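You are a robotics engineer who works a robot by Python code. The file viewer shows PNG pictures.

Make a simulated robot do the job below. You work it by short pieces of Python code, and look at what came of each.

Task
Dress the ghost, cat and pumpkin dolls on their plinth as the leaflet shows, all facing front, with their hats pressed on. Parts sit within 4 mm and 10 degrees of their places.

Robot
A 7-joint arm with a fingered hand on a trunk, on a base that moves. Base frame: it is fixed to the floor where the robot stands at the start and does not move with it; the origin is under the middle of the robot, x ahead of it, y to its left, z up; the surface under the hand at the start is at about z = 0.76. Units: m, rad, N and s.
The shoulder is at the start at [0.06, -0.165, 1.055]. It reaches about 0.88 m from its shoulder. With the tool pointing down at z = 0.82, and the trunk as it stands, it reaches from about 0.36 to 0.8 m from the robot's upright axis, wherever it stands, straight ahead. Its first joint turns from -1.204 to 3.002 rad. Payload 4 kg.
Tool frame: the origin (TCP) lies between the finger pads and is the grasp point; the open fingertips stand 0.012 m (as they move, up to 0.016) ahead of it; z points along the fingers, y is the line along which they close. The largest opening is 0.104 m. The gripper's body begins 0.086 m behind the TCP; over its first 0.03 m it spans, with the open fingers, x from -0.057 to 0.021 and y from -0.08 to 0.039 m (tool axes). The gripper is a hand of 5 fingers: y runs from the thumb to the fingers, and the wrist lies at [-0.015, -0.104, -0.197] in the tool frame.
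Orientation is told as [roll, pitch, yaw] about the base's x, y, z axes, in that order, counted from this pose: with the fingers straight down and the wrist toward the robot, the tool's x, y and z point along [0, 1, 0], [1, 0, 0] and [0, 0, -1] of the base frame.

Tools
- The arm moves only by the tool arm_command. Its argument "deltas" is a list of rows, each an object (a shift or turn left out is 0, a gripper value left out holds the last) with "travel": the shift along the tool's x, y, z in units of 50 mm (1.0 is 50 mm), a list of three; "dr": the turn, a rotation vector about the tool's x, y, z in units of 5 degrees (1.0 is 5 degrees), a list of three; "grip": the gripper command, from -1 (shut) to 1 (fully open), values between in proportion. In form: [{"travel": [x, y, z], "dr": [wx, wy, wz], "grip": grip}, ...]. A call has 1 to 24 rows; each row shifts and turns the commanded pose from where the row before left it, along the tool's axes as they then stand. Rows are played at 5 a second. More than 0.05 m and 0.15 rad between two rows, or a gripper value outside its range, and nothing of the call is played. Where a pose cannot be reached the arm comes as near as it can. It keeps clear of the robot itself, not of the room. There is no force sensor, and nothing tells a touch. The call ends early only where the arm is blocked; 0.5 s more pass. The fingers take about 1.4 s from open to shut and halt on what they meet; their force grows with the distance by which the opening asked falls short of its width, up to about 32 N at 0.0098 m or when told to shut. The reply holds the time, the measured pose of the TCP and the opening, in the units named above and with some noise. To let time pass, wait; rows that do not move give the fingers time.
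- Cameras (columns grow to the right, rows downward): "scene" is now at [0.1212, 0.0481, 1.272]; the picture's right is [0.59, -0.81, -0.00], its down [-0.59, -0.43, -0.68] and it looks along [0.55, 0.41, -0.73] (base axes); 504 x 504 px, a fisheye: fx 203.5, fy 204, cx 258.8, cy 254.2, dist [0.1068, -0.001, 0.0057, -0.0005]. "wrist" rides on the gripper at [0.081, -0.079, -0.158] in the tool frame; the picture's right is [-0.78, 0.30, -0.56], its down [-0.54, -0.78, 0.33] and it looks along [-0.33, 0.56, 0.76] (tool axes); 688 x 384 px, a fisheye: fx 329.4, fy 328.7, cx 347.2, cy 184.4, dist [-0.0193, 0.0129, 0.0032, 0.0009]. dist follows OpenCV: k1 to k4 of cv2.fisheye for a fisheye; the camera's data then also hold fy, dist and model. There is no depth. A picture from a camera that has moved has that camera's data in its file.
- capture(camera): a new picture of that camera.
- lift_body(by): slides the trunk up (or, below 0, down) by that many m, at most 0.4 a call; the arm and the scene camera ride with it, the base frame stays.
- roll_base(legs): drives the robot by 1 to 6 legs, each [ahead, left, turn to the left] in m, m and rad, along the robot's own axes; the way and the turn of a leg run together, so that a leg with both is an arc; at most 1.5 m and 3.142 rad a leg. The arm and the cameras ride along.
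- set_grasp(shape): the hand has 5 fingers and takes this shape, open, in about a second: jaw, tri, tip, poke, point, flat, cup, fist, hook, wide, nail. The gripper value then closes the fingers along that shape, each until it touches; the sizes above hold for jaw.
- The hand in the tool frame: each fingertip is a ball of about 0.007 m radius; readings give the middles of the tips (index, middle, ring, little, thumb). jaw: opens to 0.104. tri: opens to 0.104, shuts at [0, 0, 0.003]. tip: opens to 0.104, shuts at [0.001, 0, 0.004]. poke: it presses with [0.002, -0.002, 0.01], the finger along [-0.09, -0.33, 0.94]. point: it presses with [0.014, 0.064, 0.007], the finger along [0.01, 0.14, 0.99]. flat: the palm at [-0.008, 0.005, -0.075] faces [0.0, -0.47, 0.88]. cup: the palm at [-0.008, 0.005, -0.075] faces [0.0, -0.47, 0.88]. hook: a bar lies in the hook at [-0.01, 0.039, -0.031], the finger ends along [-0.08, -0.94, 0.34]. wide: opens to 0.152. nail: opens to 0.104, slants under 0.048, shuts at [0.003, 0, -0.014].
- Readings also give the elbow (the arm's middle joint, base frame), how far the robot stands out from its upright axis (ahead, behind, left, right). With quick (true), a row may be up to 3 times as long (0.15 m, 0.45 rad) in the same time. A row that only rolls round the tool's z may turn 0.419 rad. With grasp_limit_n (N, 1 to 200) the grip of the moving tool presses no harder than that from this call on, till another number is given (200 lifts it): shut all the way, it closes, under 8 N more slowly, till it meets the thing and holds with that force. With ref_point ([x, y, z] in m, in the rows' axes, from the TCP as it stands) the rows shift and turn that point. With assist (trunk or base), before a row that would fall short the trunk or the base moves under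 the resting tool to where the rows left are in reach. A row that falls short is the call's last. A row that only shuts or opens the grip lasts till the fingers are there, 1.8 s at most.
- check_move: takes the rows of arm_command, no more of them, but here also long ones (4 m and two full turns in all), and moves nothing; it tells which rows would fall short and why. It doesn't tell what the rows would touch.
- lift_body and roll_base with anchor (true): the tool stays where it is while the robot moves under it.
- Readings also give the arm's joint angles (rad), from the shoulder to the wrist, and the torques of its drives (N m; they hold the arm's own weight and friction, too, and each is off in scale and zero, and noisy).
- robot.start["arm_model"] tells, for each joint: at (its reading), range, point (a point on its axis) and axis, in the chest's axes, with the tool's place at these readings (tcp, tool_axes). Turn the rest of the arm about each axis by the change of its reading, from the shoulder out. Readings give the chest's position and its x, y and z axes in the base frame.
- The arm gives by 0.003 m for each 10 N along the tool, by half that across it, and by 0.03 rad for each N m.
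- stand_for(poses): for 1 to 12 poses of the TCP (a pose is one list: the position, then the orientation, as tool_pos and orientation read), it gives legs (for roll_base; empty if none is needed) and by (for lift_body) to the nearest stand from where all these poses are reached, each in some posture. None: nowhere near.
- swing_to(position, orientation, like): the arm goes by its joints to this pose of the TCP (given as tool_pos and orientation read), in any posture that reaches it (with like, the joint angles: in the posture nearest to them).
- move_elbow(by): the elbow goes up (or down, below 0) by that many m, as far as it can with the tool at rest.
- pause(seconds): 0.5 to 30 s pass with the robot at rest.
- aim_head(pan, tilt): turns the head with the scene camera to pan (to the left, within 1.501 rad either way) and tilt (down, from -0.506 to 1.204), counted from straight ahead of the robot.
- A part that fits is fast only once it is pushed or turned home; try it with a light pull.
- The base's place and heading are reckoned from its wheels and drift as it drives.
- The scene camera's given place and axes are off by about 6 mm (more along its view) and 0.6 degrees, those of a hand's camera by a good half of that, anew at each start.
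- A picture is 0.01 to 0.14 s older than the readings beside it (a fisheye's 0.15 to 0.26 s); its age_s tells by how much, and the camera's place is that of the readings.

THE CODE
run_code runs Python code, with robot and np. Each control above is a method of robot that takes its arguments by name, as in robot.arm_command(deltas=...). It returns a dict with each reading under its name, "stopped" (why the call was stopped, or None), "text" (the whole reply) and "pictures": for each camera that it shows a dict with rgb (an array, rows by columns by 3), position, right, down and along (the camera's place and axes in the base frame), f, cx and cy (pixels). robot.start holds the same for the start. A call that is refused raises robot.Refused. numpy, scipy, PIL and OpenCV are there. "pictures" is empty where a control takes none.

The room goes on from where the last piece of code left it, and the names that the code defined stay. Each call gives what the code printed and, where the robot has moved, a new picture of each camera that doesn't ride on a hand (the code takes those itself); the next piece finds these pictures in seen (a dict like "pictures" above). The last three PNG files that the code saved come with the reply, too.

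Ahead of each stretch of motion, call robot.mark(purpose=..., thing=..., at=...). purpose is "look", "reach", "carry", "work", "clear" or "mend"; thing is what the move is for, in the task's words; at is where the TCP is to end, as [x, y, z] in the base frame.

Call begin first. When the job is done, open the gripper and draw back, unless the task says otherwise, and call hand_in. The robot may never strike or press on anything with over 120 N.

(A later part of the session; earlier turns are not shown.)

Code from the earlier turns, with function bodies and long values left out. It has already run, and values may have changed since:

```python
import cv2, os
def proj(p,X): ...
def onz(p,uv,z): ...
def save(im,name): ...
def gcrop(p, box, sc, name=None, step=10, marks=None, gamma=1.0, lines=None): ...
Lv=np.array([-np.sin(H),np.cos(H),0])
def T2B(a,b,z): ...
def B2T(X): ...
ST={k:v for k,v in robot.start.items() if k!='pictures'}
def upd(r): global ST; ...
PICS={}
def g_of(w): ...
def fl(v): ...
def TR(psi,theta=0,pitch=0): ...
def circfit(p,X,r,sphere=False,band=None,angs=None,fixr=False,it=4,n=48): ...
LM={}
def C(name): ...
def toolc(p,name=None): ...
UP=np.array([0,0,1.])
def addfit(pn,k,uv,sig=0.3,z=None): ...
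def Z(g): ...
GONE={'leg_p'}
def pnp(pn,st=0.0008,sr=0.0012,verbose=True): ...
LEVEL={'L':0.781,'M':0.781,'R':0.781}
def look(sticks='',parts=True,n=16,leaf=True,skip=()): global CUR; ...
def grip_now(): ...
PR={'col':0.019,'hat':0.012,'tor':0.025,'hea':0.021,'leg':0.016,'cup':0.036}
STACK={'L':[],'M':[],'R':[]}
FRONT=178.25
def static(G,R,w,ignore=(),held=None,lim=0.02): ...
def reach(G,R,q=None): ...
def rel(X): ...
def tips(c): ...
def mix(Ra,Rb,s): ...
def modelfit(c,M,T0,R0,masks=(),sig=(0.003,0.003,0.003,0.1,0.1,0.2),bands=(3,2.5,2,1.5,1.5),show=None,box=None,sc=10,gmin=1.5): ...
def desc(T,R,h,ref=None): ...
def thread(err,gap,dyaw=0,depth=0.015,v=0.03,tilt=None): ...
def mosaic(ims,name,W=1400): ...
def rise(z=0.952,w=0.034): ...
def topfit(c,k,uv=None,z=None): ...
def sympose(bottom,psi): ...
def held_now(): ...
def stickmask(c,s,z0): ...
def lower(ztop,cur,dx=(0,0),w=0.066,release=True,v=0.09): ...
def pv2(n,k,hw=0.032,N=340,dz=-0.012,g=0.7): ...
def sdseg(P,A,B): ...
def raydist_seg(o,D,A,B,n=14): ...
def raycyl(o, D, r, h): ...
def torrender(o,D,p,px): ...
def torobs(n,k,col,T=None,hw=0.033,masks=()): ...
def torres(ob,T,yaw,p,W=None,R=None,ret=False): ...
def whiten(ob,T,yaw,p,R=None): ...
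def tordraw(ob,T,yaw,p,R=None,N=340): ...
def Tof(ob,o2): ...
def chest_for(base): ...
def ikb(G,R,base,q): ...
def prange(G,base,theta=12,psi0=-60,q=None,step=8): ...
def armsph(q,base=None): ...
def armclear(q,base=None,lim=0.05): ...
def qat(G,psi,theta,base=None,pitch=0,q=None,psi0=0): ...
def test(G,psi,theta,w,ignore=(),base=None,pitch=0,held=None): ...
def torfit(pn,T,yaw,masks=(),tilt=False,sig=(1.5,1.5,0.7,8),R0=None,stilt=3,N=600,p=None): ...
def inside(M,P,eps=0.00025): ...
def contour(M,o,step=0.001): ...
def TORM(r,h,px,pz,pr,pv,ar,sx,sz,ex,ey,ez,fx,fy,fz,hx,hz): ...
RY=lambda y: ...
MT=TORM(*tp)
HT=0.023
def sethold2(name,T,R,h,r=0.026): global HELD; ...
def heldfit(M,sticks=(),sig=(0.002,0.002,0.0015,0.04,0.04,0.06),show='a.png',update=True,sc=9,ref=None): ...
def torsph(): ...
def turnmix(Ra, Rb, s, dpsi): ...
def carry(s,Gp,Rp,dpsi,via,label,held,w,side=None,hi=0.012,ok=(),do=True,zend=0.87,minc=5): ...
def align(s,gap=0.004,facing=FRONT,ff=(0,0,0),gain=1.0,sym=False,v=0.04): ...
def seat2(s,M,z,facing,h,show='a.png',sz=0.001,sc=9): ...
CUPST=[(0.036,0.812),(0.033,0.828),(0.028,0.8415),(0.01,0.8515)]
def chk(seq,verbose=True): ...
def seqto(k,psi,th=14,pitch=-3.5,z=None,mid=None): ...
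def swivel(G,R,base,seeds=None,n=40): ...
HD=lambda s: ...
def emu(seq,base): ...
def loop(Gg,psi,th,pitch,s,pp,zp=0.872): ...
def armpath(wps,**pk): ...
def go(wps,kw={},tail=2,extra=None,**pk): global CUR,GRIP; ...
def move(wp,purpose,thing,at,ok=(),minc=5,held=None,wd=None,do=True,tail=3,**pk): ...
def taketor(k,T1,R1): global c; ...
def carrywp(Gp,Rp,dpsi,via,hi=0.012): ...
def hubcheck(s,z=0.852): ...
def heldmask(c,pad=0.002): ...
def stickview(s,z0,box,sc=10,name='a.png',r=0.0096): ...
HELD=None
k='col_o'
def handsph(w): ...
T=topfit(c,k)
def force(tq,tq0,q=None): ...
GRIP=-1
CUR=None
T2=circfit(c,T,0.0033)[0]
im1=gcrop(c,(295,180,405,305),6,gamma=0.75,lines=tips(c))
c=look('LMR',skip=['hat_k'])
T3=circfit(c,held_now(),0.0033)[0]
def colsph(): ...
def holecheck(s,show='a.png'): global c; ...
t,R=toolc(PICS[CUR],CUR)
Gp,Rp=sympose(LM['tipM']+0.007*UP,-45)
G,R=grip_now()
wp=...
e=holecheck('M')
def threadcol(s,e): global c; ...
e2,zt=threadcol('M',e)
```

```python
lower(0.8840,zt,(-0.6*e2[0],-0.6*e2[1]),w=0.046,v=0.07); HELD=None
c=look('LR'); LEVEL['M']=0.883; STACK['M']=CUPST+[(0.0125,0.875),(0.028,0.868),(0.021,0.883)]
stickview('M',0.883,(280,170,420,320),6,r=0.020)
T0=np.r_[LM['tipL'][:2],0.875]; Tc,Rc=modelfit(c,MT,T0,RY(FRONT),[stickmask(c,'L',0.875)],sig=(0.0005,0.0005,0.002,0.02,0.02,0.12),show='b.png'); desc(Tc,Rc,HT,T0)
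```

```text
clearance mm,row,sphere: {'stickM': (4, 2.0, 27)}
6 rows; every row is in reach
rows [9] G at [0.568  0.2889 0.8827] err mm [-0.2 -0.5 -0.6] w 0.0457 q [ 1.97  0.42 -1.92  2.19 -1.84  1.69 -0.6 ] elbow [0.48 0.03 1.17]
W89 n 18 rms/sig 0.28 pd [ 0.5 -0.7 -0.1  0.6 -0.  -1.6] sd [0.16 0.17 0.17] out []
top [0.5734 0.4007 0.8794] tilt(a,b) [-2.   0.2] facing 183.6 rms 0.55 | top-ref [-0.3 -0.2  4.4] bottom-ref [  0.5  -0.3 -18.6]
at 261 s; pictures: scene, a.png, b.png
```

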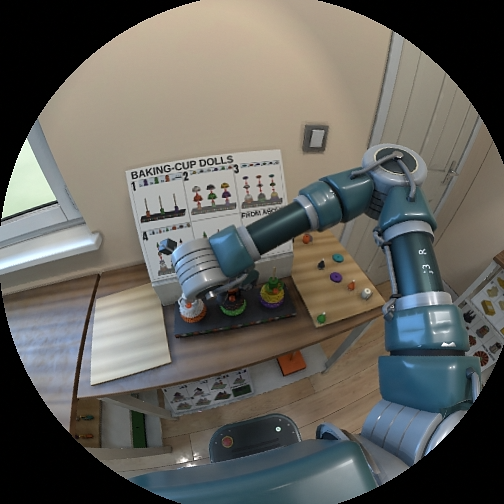

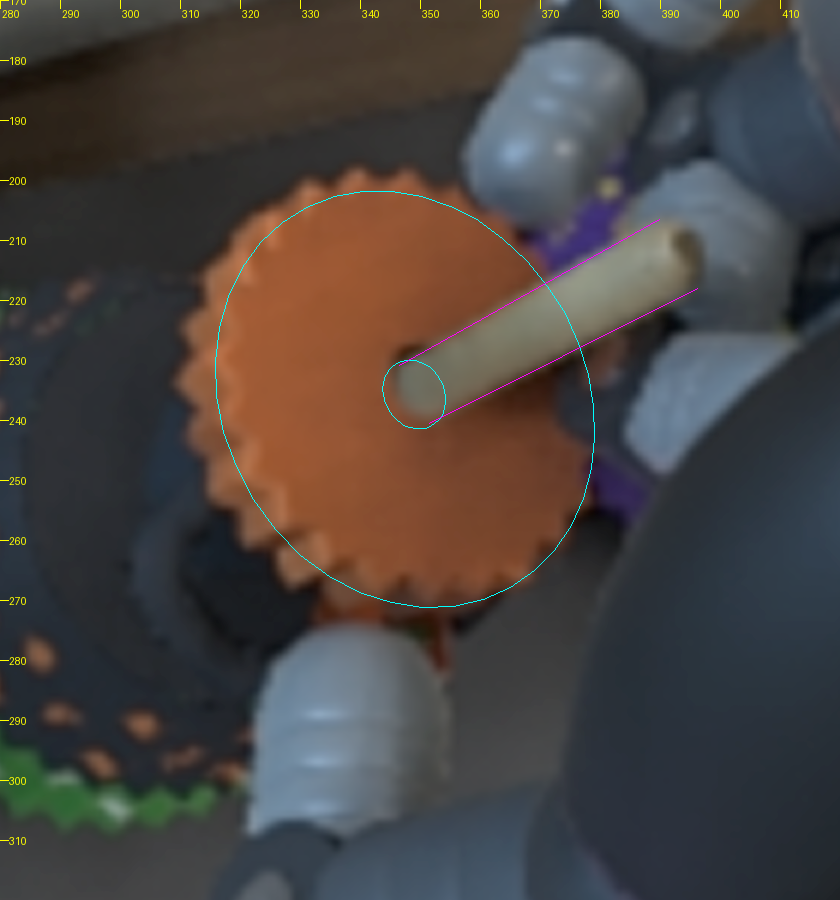

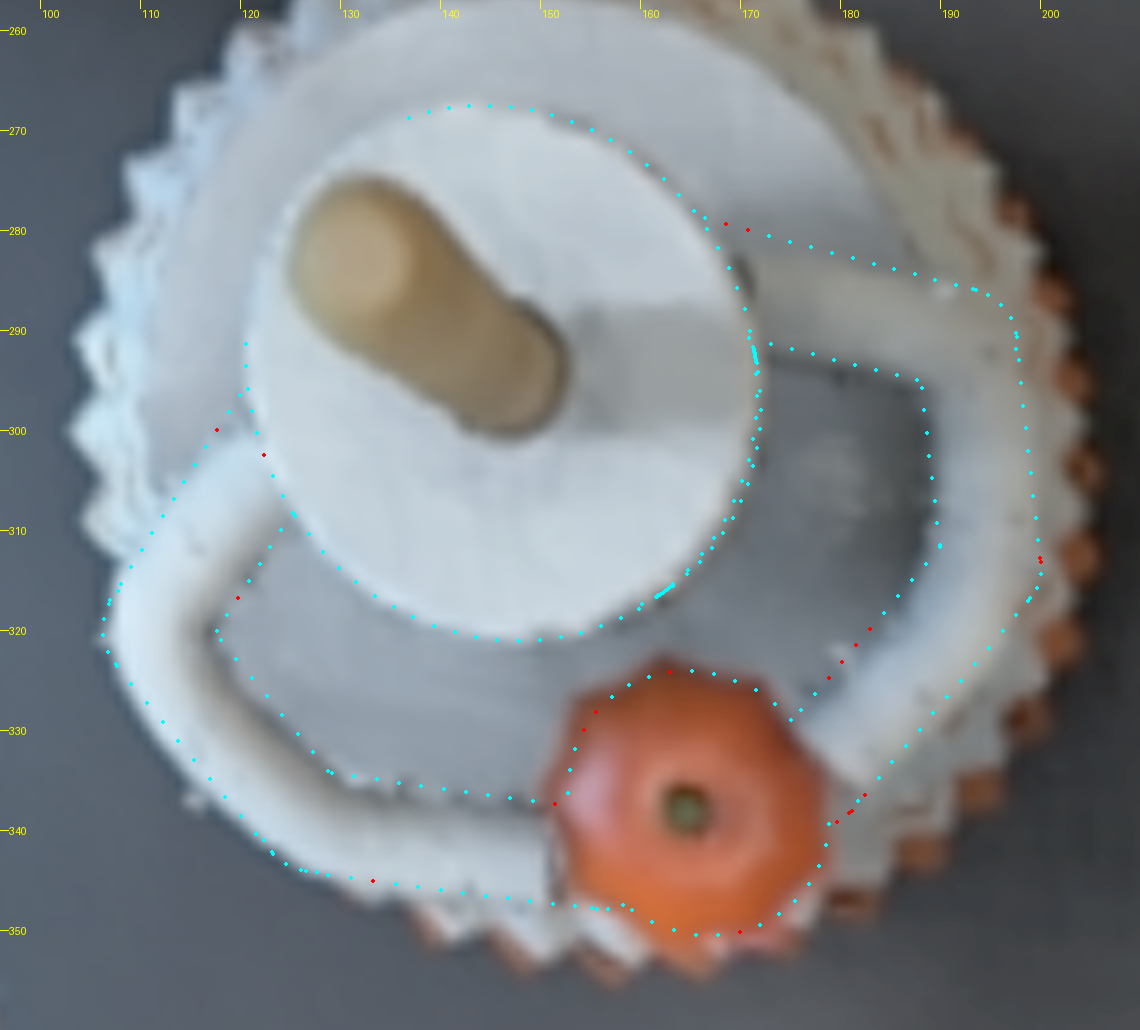

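```python
for z in (0.866,0.868,0.870):
    X=onz(c,(164.5,338),z); d=B2T(X-LM['tipL']); print(z,np.degrees(np.arctan2(d[1],d[0]))%360,np.hypot(d[0],d[1]))
PR['hat']=0.0115
def colpose(T,psi,th=6,d=0.0022,dz=-0.0018):
    R=TR(psi,th); xh=np.cross(UP,R[:,1]); xh/=np.linalg.norm(xh); return T-d*xh+dz*UP,R
for k_ in ('col_p','col_t'):
    for ps in (-105,-90,-75,-60,-45,-30,-15):
        G_,R_=colpose(LM[k_],ps); print(k_,ps,static(G_,R_,0.047,[k_,'table'],lim=0.03),reach(G_,R_)[1])
```

```text
0.866 182.4746175901528 0.021808763208923672
0.868 182.78219238551804 0.021732724247437423
0.87 183.09191803882626 0.02165731595581269
col_p -105 {'hat_o': (-6, 0.0, 40), 'head_w': (26, 0.0, 40)} 0.0
col_p -90 {'hat_o': (-15, 0.0, 40), 'head_w': (21, 0.0, 40)} 0.0
col_p -75 {'hat_o': (-14, 0.0, 42), 'head_w': (24, 0.0, 40)} 0.0
col_p -60 {'hat_o': (-10, 0.0, 43), 'head_w': (30, 0.0, 43)} 0.0
col_p -45 {'hat_o': (1, 0.0, 44)} 0.0
col_p -30 {'hat_o': (10, 0.0, 44)} 0.0
col_p -15 {'hat_o': (8, 0.0, 18), 'hat_k': (22, 0.0, 5)} 0.0
col_t -105 {'hat_k': (16, 0.0, 18)} 0.0
col_t -90 {'hat_k': (9, 0.0, 18)} 0.0
col_t -75 {'hat_k': (10, 0.0, 18)} 0.0
col_t -60 {'hat_k': (17, 0.0, 18), 'col_p': (22, 0.0, 14)} 0.0
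col_t -45 {'col_p': (15, 0.0, 14), 'hat_k': (29, 0.0, 18)} 0.0
col_t -30 {'col_p': (16, 0.0, 14)} 0.0
col_t -15 {'col_p': (23, 0.0, 14)} 0.0
at 261 s; pictures: none, as the robot has not moved
```

```python
k='col_p'; Gg,Rg=colpose(LM[k],-26); G,R=grip_now()
wp=[rise(0.945,0.046),(T2B(0.57,0.24,0.957),R,None),(T2B(0.575,0.13,0.955),TR(-40,6),g_of(0.047)),(T2B(0.595,0.0,0.90),TR(-29,6),None),(Gg+0.06*UP,Rg,None),(Gg+0.035*UP,Rg,None),(Gg+0.0125*UP,Rg,None)]
robot.mark(purpose='clear',thing='orange collar',at=fl(wp[0][0]))
move(wp,'reach','purple collar',Gg,ok=[k,'dollM','stickM'],v=0.24,blend=0.02)
def findhole(k,rad=0.0033):
    # dark spot near the predicted place, then an edge fit
    c=C(CUR); u=proj(c,LM[k]); g=cv2.GaussianBlur(c['rgb'].astype(np.float32).sum(2),(0,0),2.5); x,y=u.round().astype(int); w=g[y-8:y+9,x-8:x+9]; j=np.unravel_index(w.argmin(),w.shape); uv=(x-8+j[1],y-8+j[0])
    addfit(CUR,k,uv); pnp(CUR); c=C(CUR); return topfit(c,k,uv)
c=look('LMR',skip=[k]); T=findhole(k); c=C(CUR); print(B2T(T),rel(T)); gcrop(c,(295,180,405,305),6,name='a.png',gamma=0.75,lines=tips(c),marks=[proj(c,T)]); save(c['rgb'],'b.png')
```

```text
clearance mm,row,sphere: {'dollM6': (1, 0.0, 10), 'stickM': (5, 1.0, 27), 'col_p': (7, 14.0, 10), 'dollM5': (7, 0.0, 10), 'dollM4': (12, 0.0, 10), 'table': (14, 14.0, 10), 'hat_o': (17, 14.0, 36)}
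arm {} q end [ 0.8   1.52 -1.05  2.03 -2.29  0.96 -1.91] 0.0
14 rows; every row is in reach
rows [17] G at [ 0.6014 -0.0605  0.7886] err mm [-1.   0.9  1.1] w 0.0457 q [ 1.83  1.52 -2.1   2.04 -2.29  0.94 -1.87] elbow [ 0.21 -0.18  1.06]
W90 n 1 rms/sig 0.19 pd [ 0.7  0.5  0.5  0.1 -0.3  0.2] sd [0.55 0.31 0.62] out []
W90 n 2 rms/sig 0.14 pd [ 0.7  0.5  0.5  0.1 -0.3  0.2] sd [0.34 0.28 0.43] out []
[ 0.6033 -0.0593  0.7769] [  1.2   0.6 -12.2]
at 264 s; pictures: scene, a.png, b.png
```

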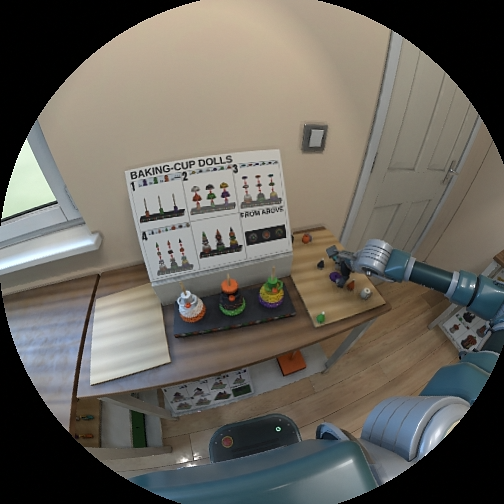

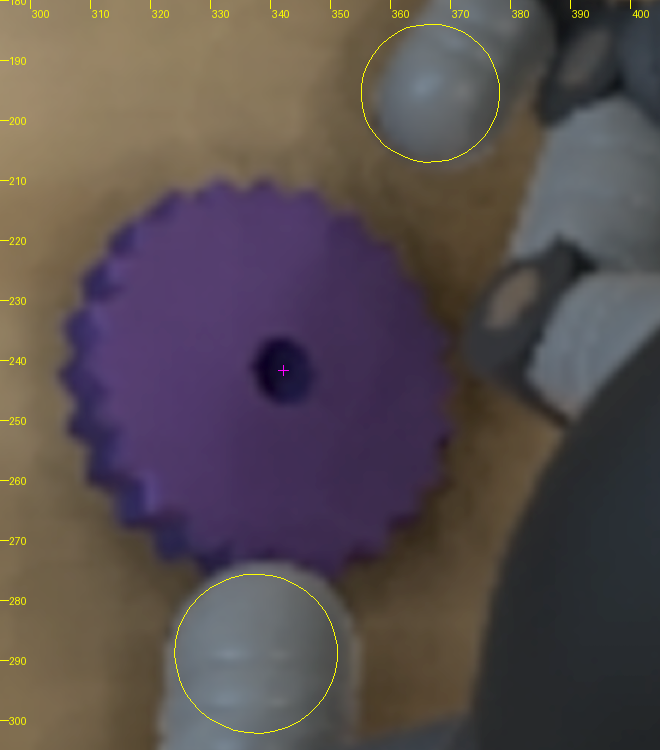

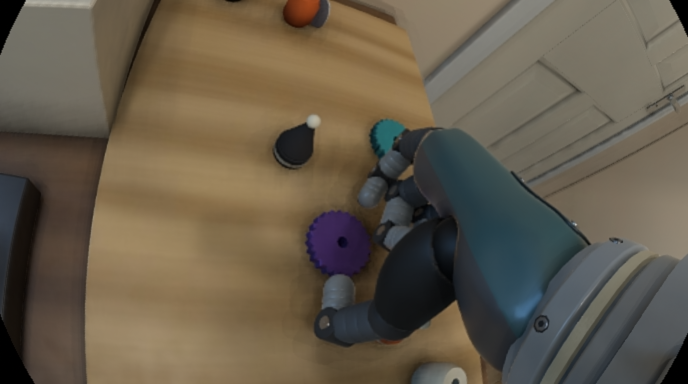

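```python
def takecol(k,T,psi):
    global c,GRIP,CUR
    Gg,Rg=colpose(T,psi,dz=-0.0024); tq0=np.array(ST['joint torques'])
    go([(Gg+0.008*UP,Rg,None),(Gg,Rg,None)],v=0.035,blend=0.002,tail=2)
    c=look('LMR',skip=[k]); T=findhole(k); c=C(CUR); print(rel(T)); F=force(ST['joint torques'],tq0); im0=gcrop(c,(295,180,405,305),6,gamma=0.75,lines=tips(c)); save(im0,'a.png')
    assert rel(T)[2]>-1.6 and abs(rel(T)[1])<2.8 and -0.5<rel(T)[0]<4.5
    r=upd(robot.arm_command(deltas=[Z(-1),Z(-1)],grasp_limit_n=5)); GRIP=-1; CUR=None; GONE.add(k)
    c=look('LMR'); T2=circfit(c,T,0.0033)[0]; T2=circfit(c,T2,0.0033)[0]; print('moved',np.round(B2T(T2-T)*1e3,1),rel(T2),ST['width']); mosaic([im0,gcrop(c,(295,180,405,305),6,gamma=0.75,lines=tips(c),marks=[proj(c,T2)])],'a.png')
    sethold2(k,T2,RY(0),0.008,0.021); HELD['rb']=0.021
takecol(k,T,-26)
```

```text
rows [5] G at [ 0.602  -0.0608  0.7755] err mm [-0.4  0.5  1. ] w 0.0458 q [ 1.8   1.52 -2.11  2.02 -2.31  0.91 -1.84] elbow [ 0.21 -0.18  1.05]
W91 n 1 rms/sig 0.22 pd [ 0.5 -0.8  0.7 -0.3 -0.3 -0.2] sd [0.56 0.3  0.6 ] out []
W91 n 2 rms/sig 0.27 pd [ 0.2 -0.8  1.1 -0.4 -0.2 -0.1] sd [0.33 0.27 0.4 ] out []
[2.8 0.1 0.3]
F on hand (a,b,z) [-1.  -0.3  5.9] res [ 1.55 -0.05 -0.89 -0.41  0.07 -0.04 -0.08] Jz [-0.42  0.05 -0.41 -0.03  0.06  0.06 -0.01]
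W92 n 1 rms/sig 0.29 pd [ 0.3 -1.4  0.7 -0.4 -0.3 -0.3] sd [0.56 0.3  0.6 ] out []
moved [0.3 0.2 0. ] [ 2.9 -0.   0.4] 0.037
at 266 s; pictures: scene, a.png
```

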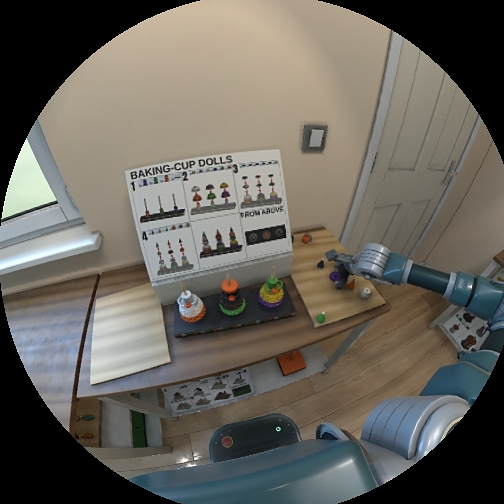

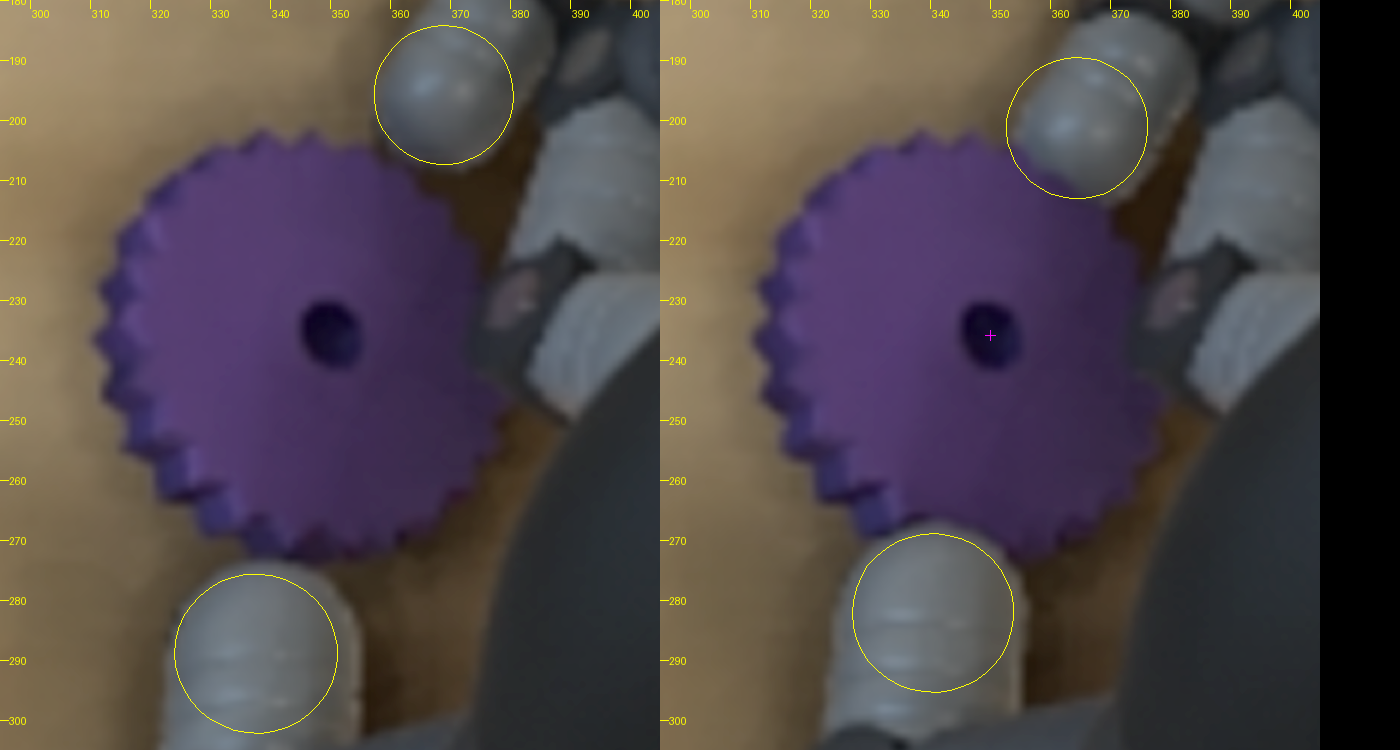

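```python
Gp,Rp=sympose(LM['tipL']+0.007*UP,-32); G,R=grip_now()
wp=[(G+0.05*UP,R,-1),(T2B(0.595,0.01,0.90),Rp,-1),(T2B(0.578,0.11,0.955),Rp,-1),(T2B(0.572,0.29,0.957),Rp,-1),(Gp+0.012*UP-0.03*Lv,Rp,-1),(Gp+0.008*UP,Rp,-1),(Gp,Rp,-1)]
move(wp,'carry','purple collar',np.r_[Gp[:2],0.883],held=colsph(),wd=0.038,ok=['stickL'],v=0.24,blend=0.02,acc=0.25)
e=holecheck('L'); save(c['rgb'],'b.png')
```

```text
clearance mm,row,sphere: {'table': (1, 0.0, 67), 'stickL': (10, 17.0, 70), 'hat_o': (14, 0.0, 36), 'stickR': (20, 9.3, 72), 'stickM': (20, 12.3, 77)}
arm {} q end [ 2.13  0.15 -1.87  1.98 -1.68  1.55 -0.78] 0.0
17 rows; every row is in reach
rows [20] G at [0.5722 0.3998 0.9364] err mm [-0.   1.3 -2.2] w 0.0353 q [ 2.    0.19 -1.75  1.99 -1.76  1.69 -0.79] elbow [0.49 0.11 1.19]
W93 n 32 rms/sig 0.17 pd [ 0.  -1.1  0.1 -0.7 -0.4 -0.8] sd [0.23 0.17 0.28] out []
hole-tip [ 1.1 -0.2 13. ] slip [ 1.4 -0.3  0. ] r 3.27 0.09 w 0.0353
at 271 s; pictures: scene, a.png, b.png
```

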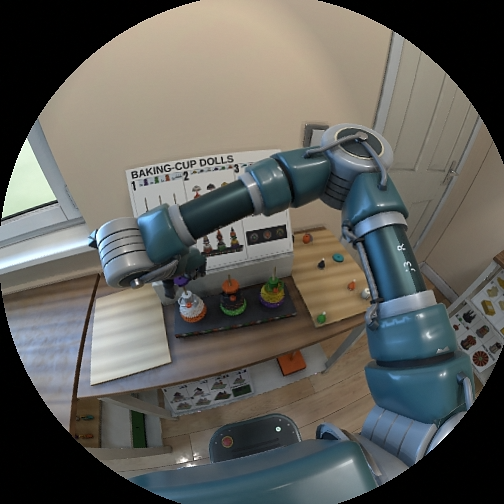

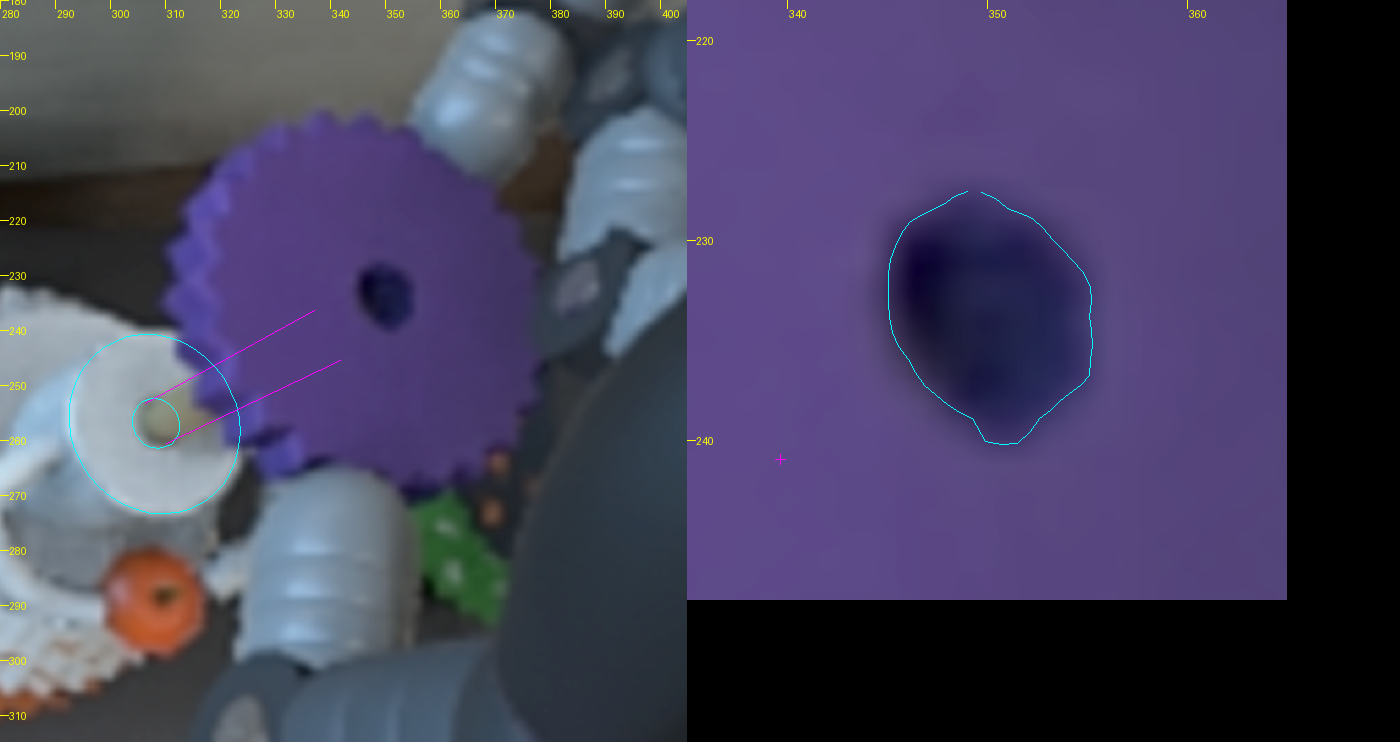

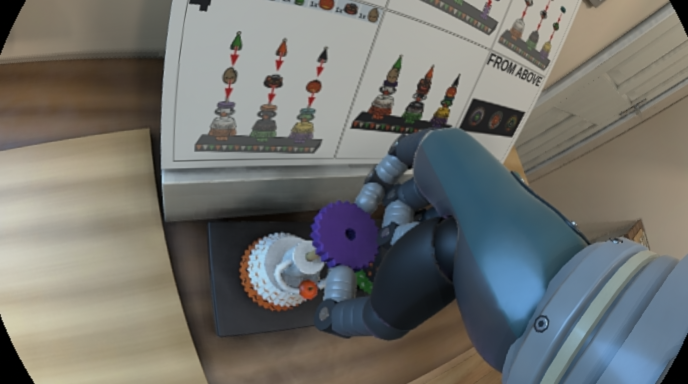

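```python
e2,zt=threadcol('L',e+np.array([-0.0003,0.0004,0]))
```

```text
rows [7] G at [0.5711 0.3998 0.9191] err mm [-0.1  1.4  0.4] w 0.0353 q [ 1.98  0.18 -1.79  2.   -1.78  1.66 -0.77] elbow [0.49 0.11 1.18]
W94 n 32 rms/sig 0.20 pd [ 1.4 -0.7  0.5 -0.3 -0.1  0.1] sd [0.23 0.16 0.27] out []
hand-side hole - tip [ 1.4 -0.1 -4. ] 0.0353
at 272 s; pictures: scene, b.png
```

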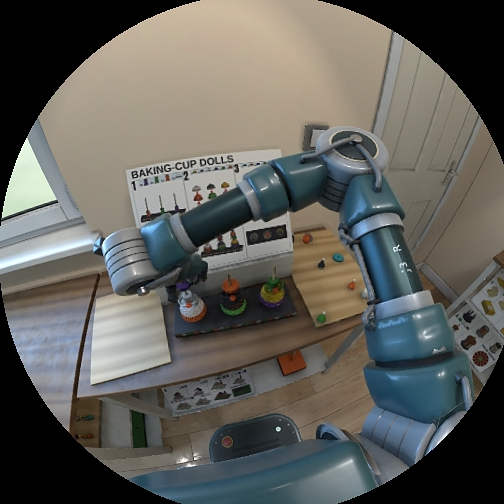

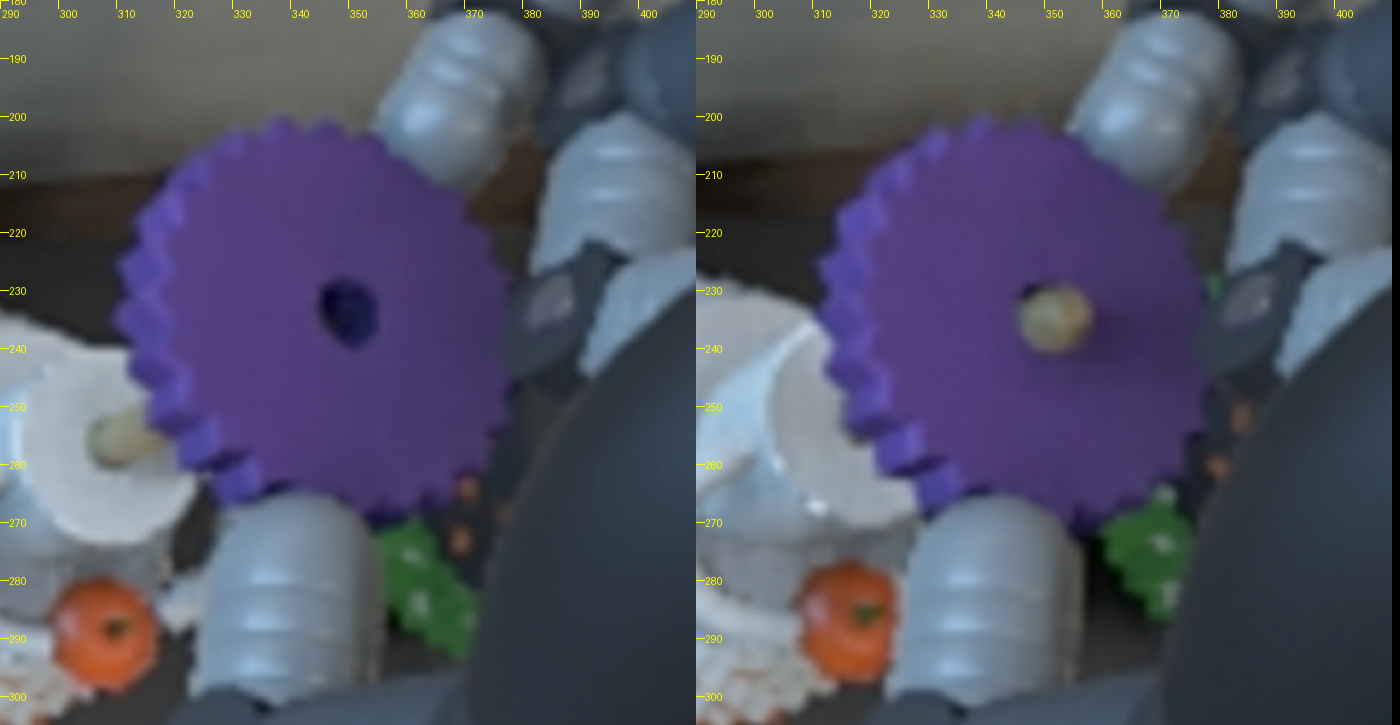

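```python
lower(0.8845,zt,(-0.6*e2[0],-0.6*e2[1]),w=0.046,v=0.07); HELD=None
c=look('MR'); LEVEL['L']=0.883; STACK['L']=CUPST+[(0.0125,0.875),(0.028,0.868),(0.021,0.883)]
stickview('L',0.8835,(280,170,420,320),6,r=0.0205);
```

```text
clearance mm,row,sphere: {'stickL': (5, 1.0, 27)}
6 rows; every row is in reach
rows [9] G at [0.5713 0.3998 0.8839] err mm [-0.1  1.  -0.1] w 0.0456 q [ 1.92  0.16 -1.84  2.01 -1.85  1.64 -0.72] elbow [0.5  0.12 1.17]
W95 n 29 rms/sig 0.16 pd [ 0.9 -1.5 -0.  -0.6 -0.1 -0.3] sd [0.24 0.14 0.25] out []
at 276 s; pictures: scene, a.png
```

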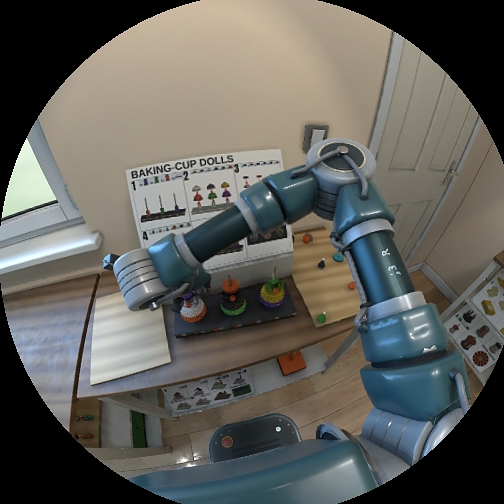

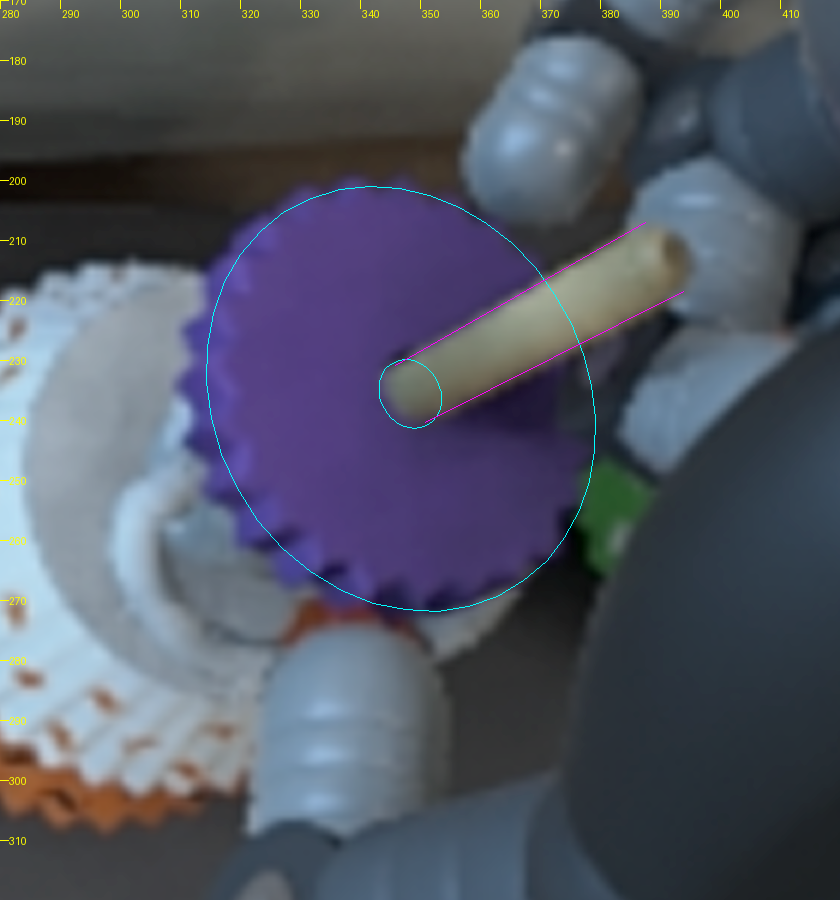

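```python
k='col_t'; Gg,Rg=colpose(LM[k],-38); G,R=grip_now()
wp=[rise(0.945,0.046),(T2B(0.573,0.35,0.957),R,None),(T2B(0.578,0.13,0.957),TR(-35,6),g_of(0.047)),(T2B(0.645,-0.05,0.905),TR(-37,6),None),(Gg+0.065*UP,Rg,None),(Gg+0.035*UP,Rg,None),(Gg+0.0125*UP,Rg,None)]
robot.mark(purpose='clear',thing='purple collar',at=fl(wp[0][0]))
move(wp,'reach','teal collar',Gg,ok=[k,'dollL','stickL'],v=0.245,blend=0.02)
c=look('LMR',skip=[k]); T=findhole(k); c=C(CUR); print(B2T(T),rel(T)); gcrop(c,(295,180,405,305),6,name='a.png',gamma=0.75,lines=tips(c),marks=[proj(c,T)]); save(c['rgb'],'b.png')
```

```text
clearance mm,row,sphere: {'dollL6': (2, 0.0, 10), 'stickL': (5, 1.0, 27), 'col_t': (7, 18.0, 10), 'dollL5': (9, 0.0, 10), 'dollL4': (13, 0.0, 10), 'table': (14, 18.0, 10)}
arm {} q end [ 1.13  1.32 -1.29  1.67 -2.25  1.05 -1.92] 0.0
18 rows; every row is in reach
rows [21] G at [ 0.6844 -0.1145  0.7894] err mm [1.5 2.7 1.8] w 0.0456 q [ 1.81  1.3  -2.11  1.69 -2.18  0.91 -1.78] elbow [ 0.28 -0.17  1.07]
W96 n 3 rms/sig 0.32 pd [ 0.7 -2.   0.6 -0.5 -0.3 -0.2] sd [0.2  0.2  0.27] out []
W96 n 4 rms/sig 0.39 pd [ 0.7 -2.   0.5 -0.2 -0.4 -0.3] sd [0.19 0.2  0.23] out []
[ 0.6843 -0.1155  0.777 ] [  0.7  -1.  -13.1]
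at 280 s; pictures: scene, a.png, b.png
```

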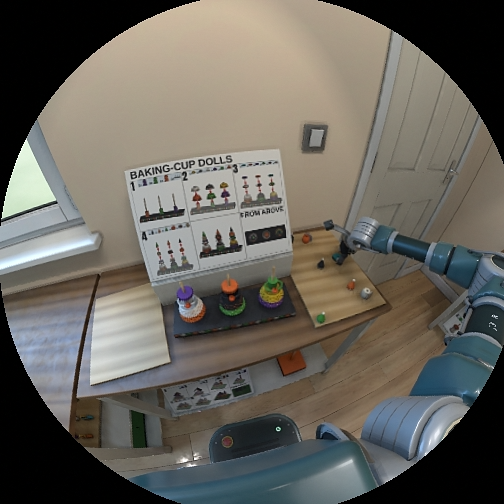

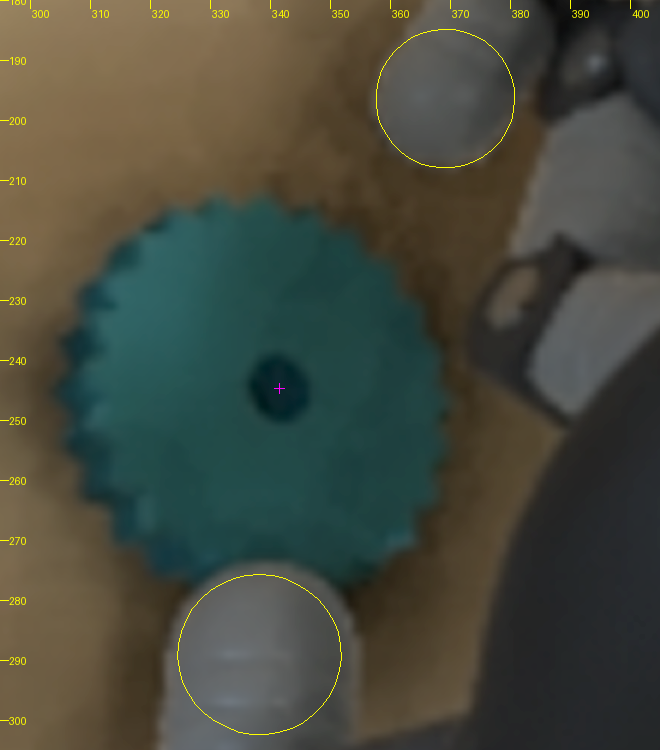

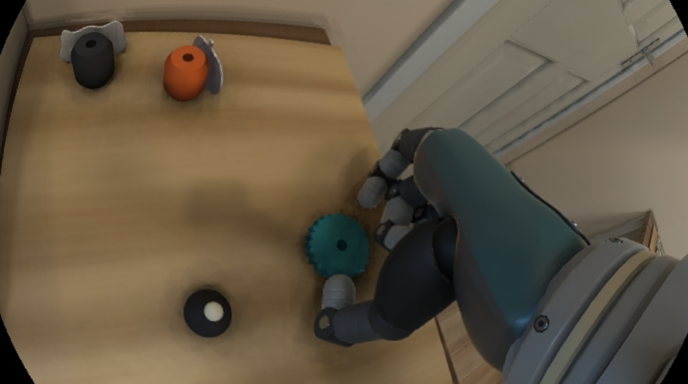

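```python
takecol(k,T,-38)
```

```text
rows [5] G at [ 0.6834 -0.1182  0.7762] err mm [ 0.4 -0.9  1.6] w 0.0456 q [ 1.78  1.29 -2.11  1.67 -2.2   0.89 -1.76] elbow [ 0.29 -0.16  1.07]
W97 n 3 rms/sig 0.25 pd [-0.7  0.4  0.8  0.3 -0.   0.5] sd [0.18 0.18 0.25] out []
W97 n 4 rms/sig 0.45 pd [-0.8  0.4  0.8  0.6 -0.   0.2] sd [0.18 0.18 0.22] out []
[2.6 0.1 0. ]
F on hand (a,b,z) [-5.   1.7  8.2] res [ 0.08  0.85 -0.17  0.19 -0.   -0.07  0.02] Jz [-0.5   0.06 -0.41  0.04  0.07  0.05 -0.01]
W98 n 3 rms/sig 0.06 pd [ 0.7 -0.2  0.3 -0.1 -0.3  0. ] sd [0.18 0.18 0.25] out []
moved [0.8 0.4 0. ] [ 2.9 -0.3  1. ] 0.0371
at 282 s; pictures: scene, a.png
```

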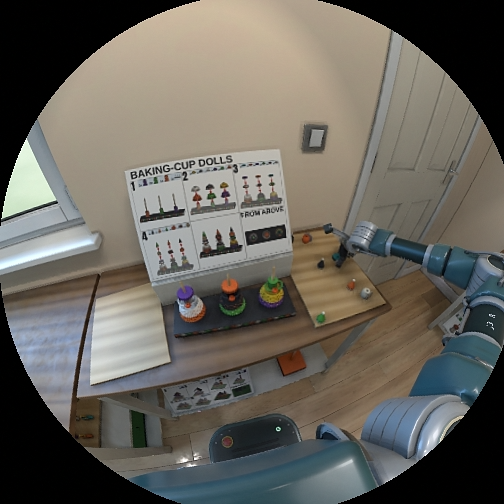

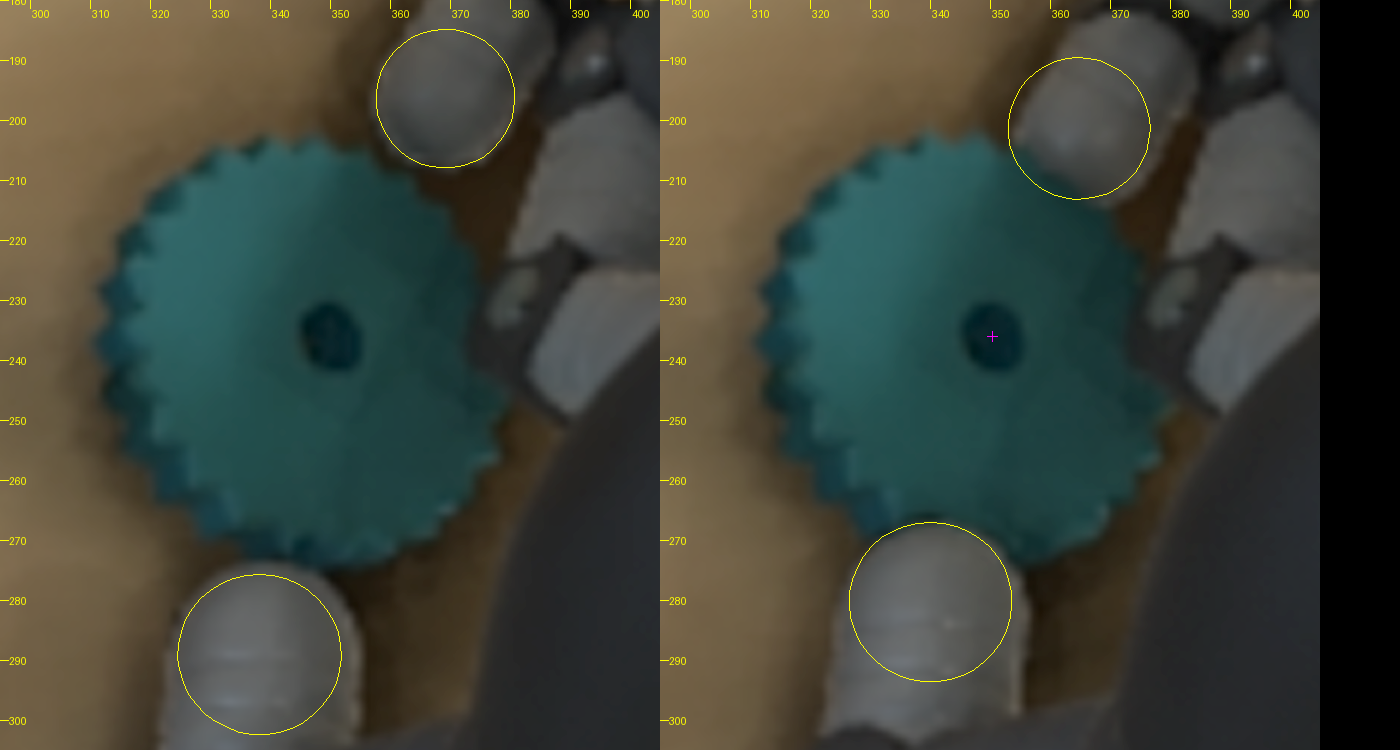

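```python
Gp,Rp=sympose(LM['tipR']+0.0075*UP,-45); G,R=grip_now()
wp=[(G+0.06*UP,R,-1),(T2B(0.64,-0.04,0.90),mix(R,Rp,0.4),-1),(T2B(0.585,0.08,0.952),Rp,-1),(Gp+0.012*UP-0.03*Lv,Rp,-1),(Gp+0.008*UP,Rp,-1),(Gp,Rp,-1)]
move(wp,'carry','teal collar',np.r_[Gp[:2],0.883],held=colsph(),wd=0.038,ok=['stickR'],v=0.24,blend=0.02,acc=0.25)
e=holecheck('R'); save(c['rgb'],'b.png')
```

```text
clearance mm,row,sphere: {'table': (1, 0.0, 67), 'stickR': (10, 14.0, 74)}
arm {} q end [ 2.02  0.84 -1.82  2.31 -1.87  1.76 -0.92] 0.0
14 rows; every row is in reach
rows [17] G at [0.5641 0.1794 0.9356] err mm [-1.3  0.9 -2.9] w 0.0347 q [ 2.05  0.84 -1.85  2.33 -1.86  1.74 -0.91] elbow [ 0.4  -0.08  1.16]
W99 n 18 rms/sig 0.20 pd [ 0.3 -1.   0.2 -0.4 -0.2 -1. ] sd [0.2  0.23 0.19] out []
hole-tip [-0.5 -0.6 12.8] slip [ 0.8 -0.4  0. ] r 3.14 0.29 w 0.0347
at 286 s; pictures: scene, a.png, b.png
```

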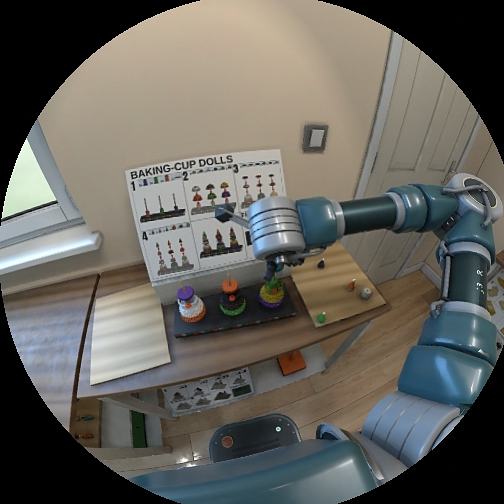

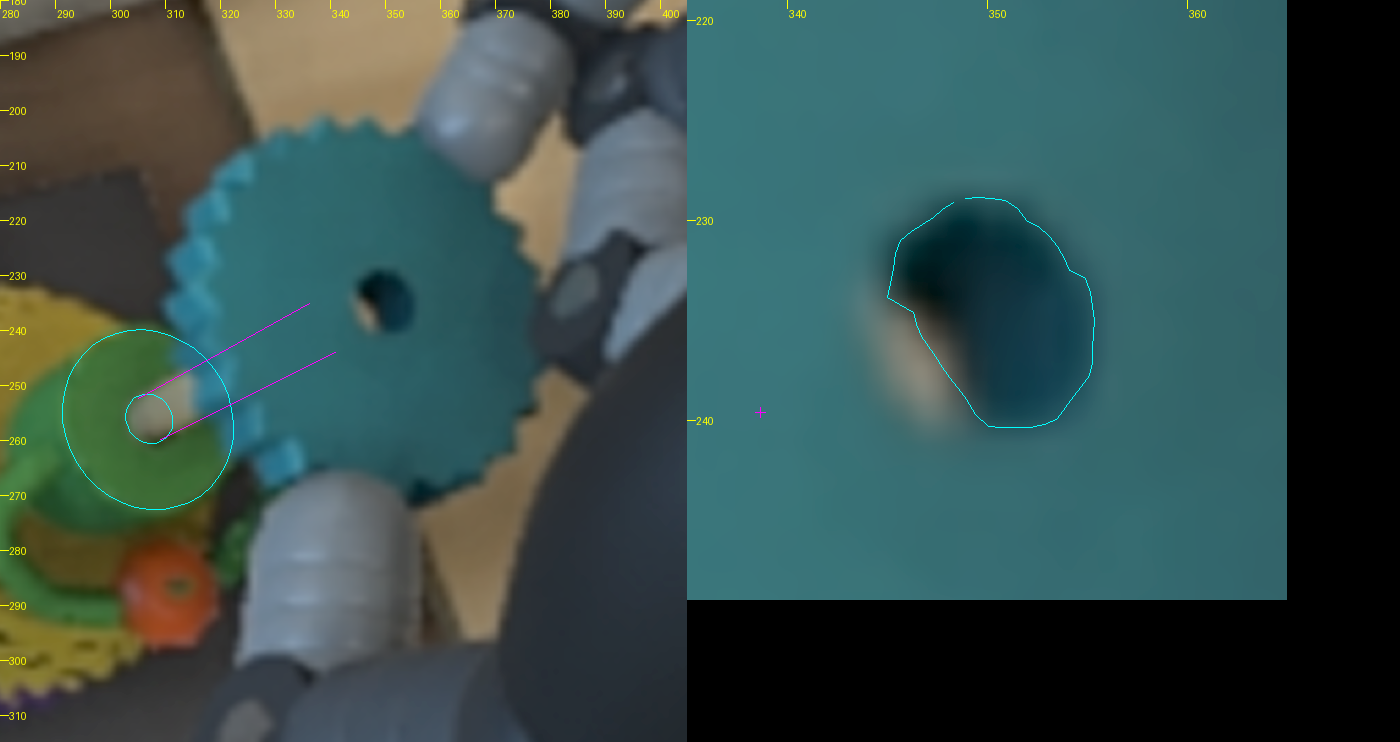

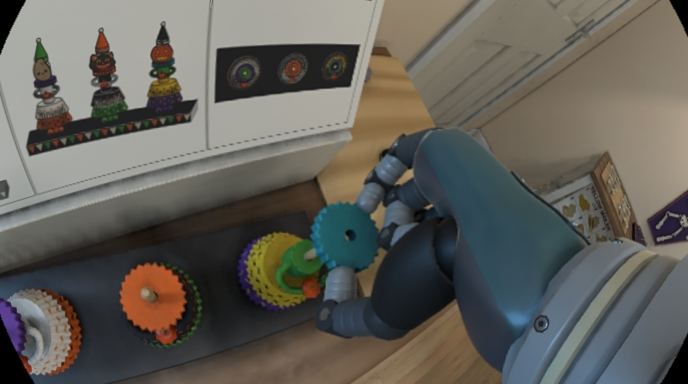

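```python
e2,zt=threadcol('R',e+np.array([0.0001,0.0006,0]))
```

```text
rows [7] G at [0.5639 0.1798 0.9179] err mm [-0.6  1.5 -0.2] w 0.0347 q [ 2.01  0.83 -1.87  2.34 -1.9   1.72 -0.88] elbow [ 0.4  -0.08  1.16]
W100 n 15 rms/sig 0.16 pd [ 0.5 -0.5  0.8 -0.3 -0.4 -0.1] sd [0.19 0.22 0.19] out []
hand-side hole - tip [-0.3  0.3 -4.3] 0.0347
at 287 s; pictures: scene, b.png
```

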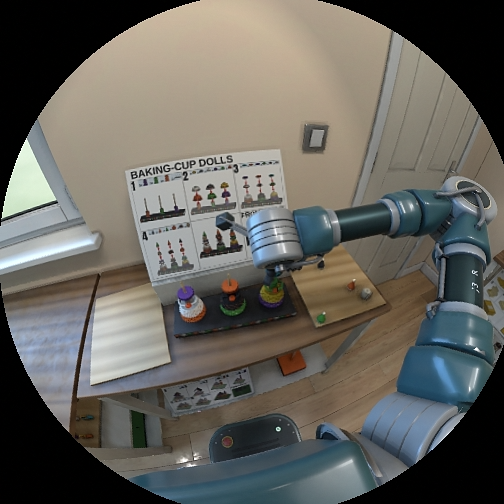

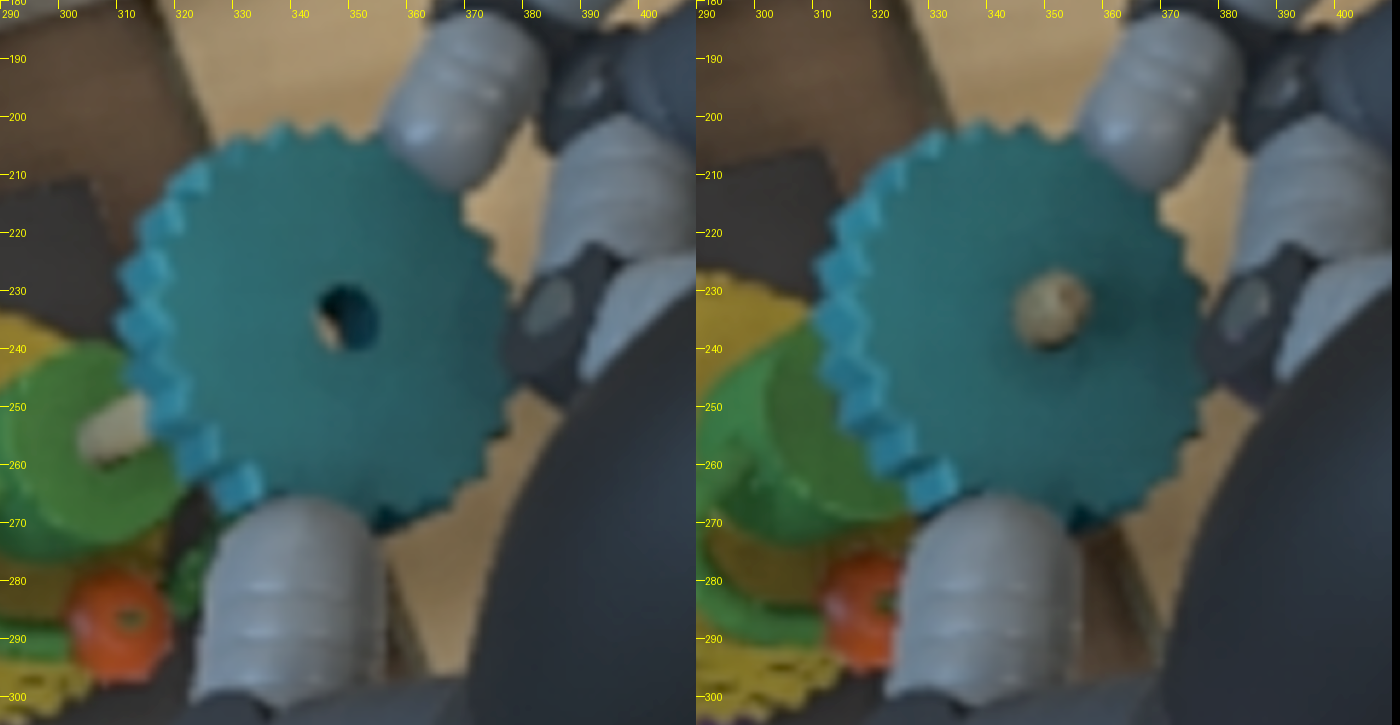

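```python
lower(0.8845,zt,(-0.6*e2[0],-0.6*e2[1]),w=0.046,v=0.07); HELD=None
c=look('LM'); LEVEL['R']=0.883; STACK['R']=CUPST+[(0.0125,0.875),(0.028,0.868),(0.021,0.883)]
stickview('R',0.8835,(280,170,420,320),5,r=0.0205)
ims=[pv2(n,k_,0.03,340,dz=-0.014) for k_,ns in [('head_k',['W76','W77','W96','W11']),('head_o',['W76','W96','W69','W11']),('head_w',['W0','W90','W68','W72'])] for n in ns]; mosaic(ims,'b.png')
```

```text
clearance mm,row,sphere: {'stickR': (5, 1.0, 27)}
6 rows; every row is in reach
rows [9] G at [0.5639 0.1803 0.8821] err mm [-0.6  1.3 -1.3] w 0.046 q [ 1.95  0.82 -1.94  2.35 -2.    1.68 -0.83] elbow [ 0.41 -0.08  1.14]
W101 n 6 rms/sig 0.22 pd [ 1.  -1.4  0.2 -0.6 -0.4  0. ] sd [0.23 0.22 0.25] out []
at 290 s; pictures: scene, a.png, b.png
```

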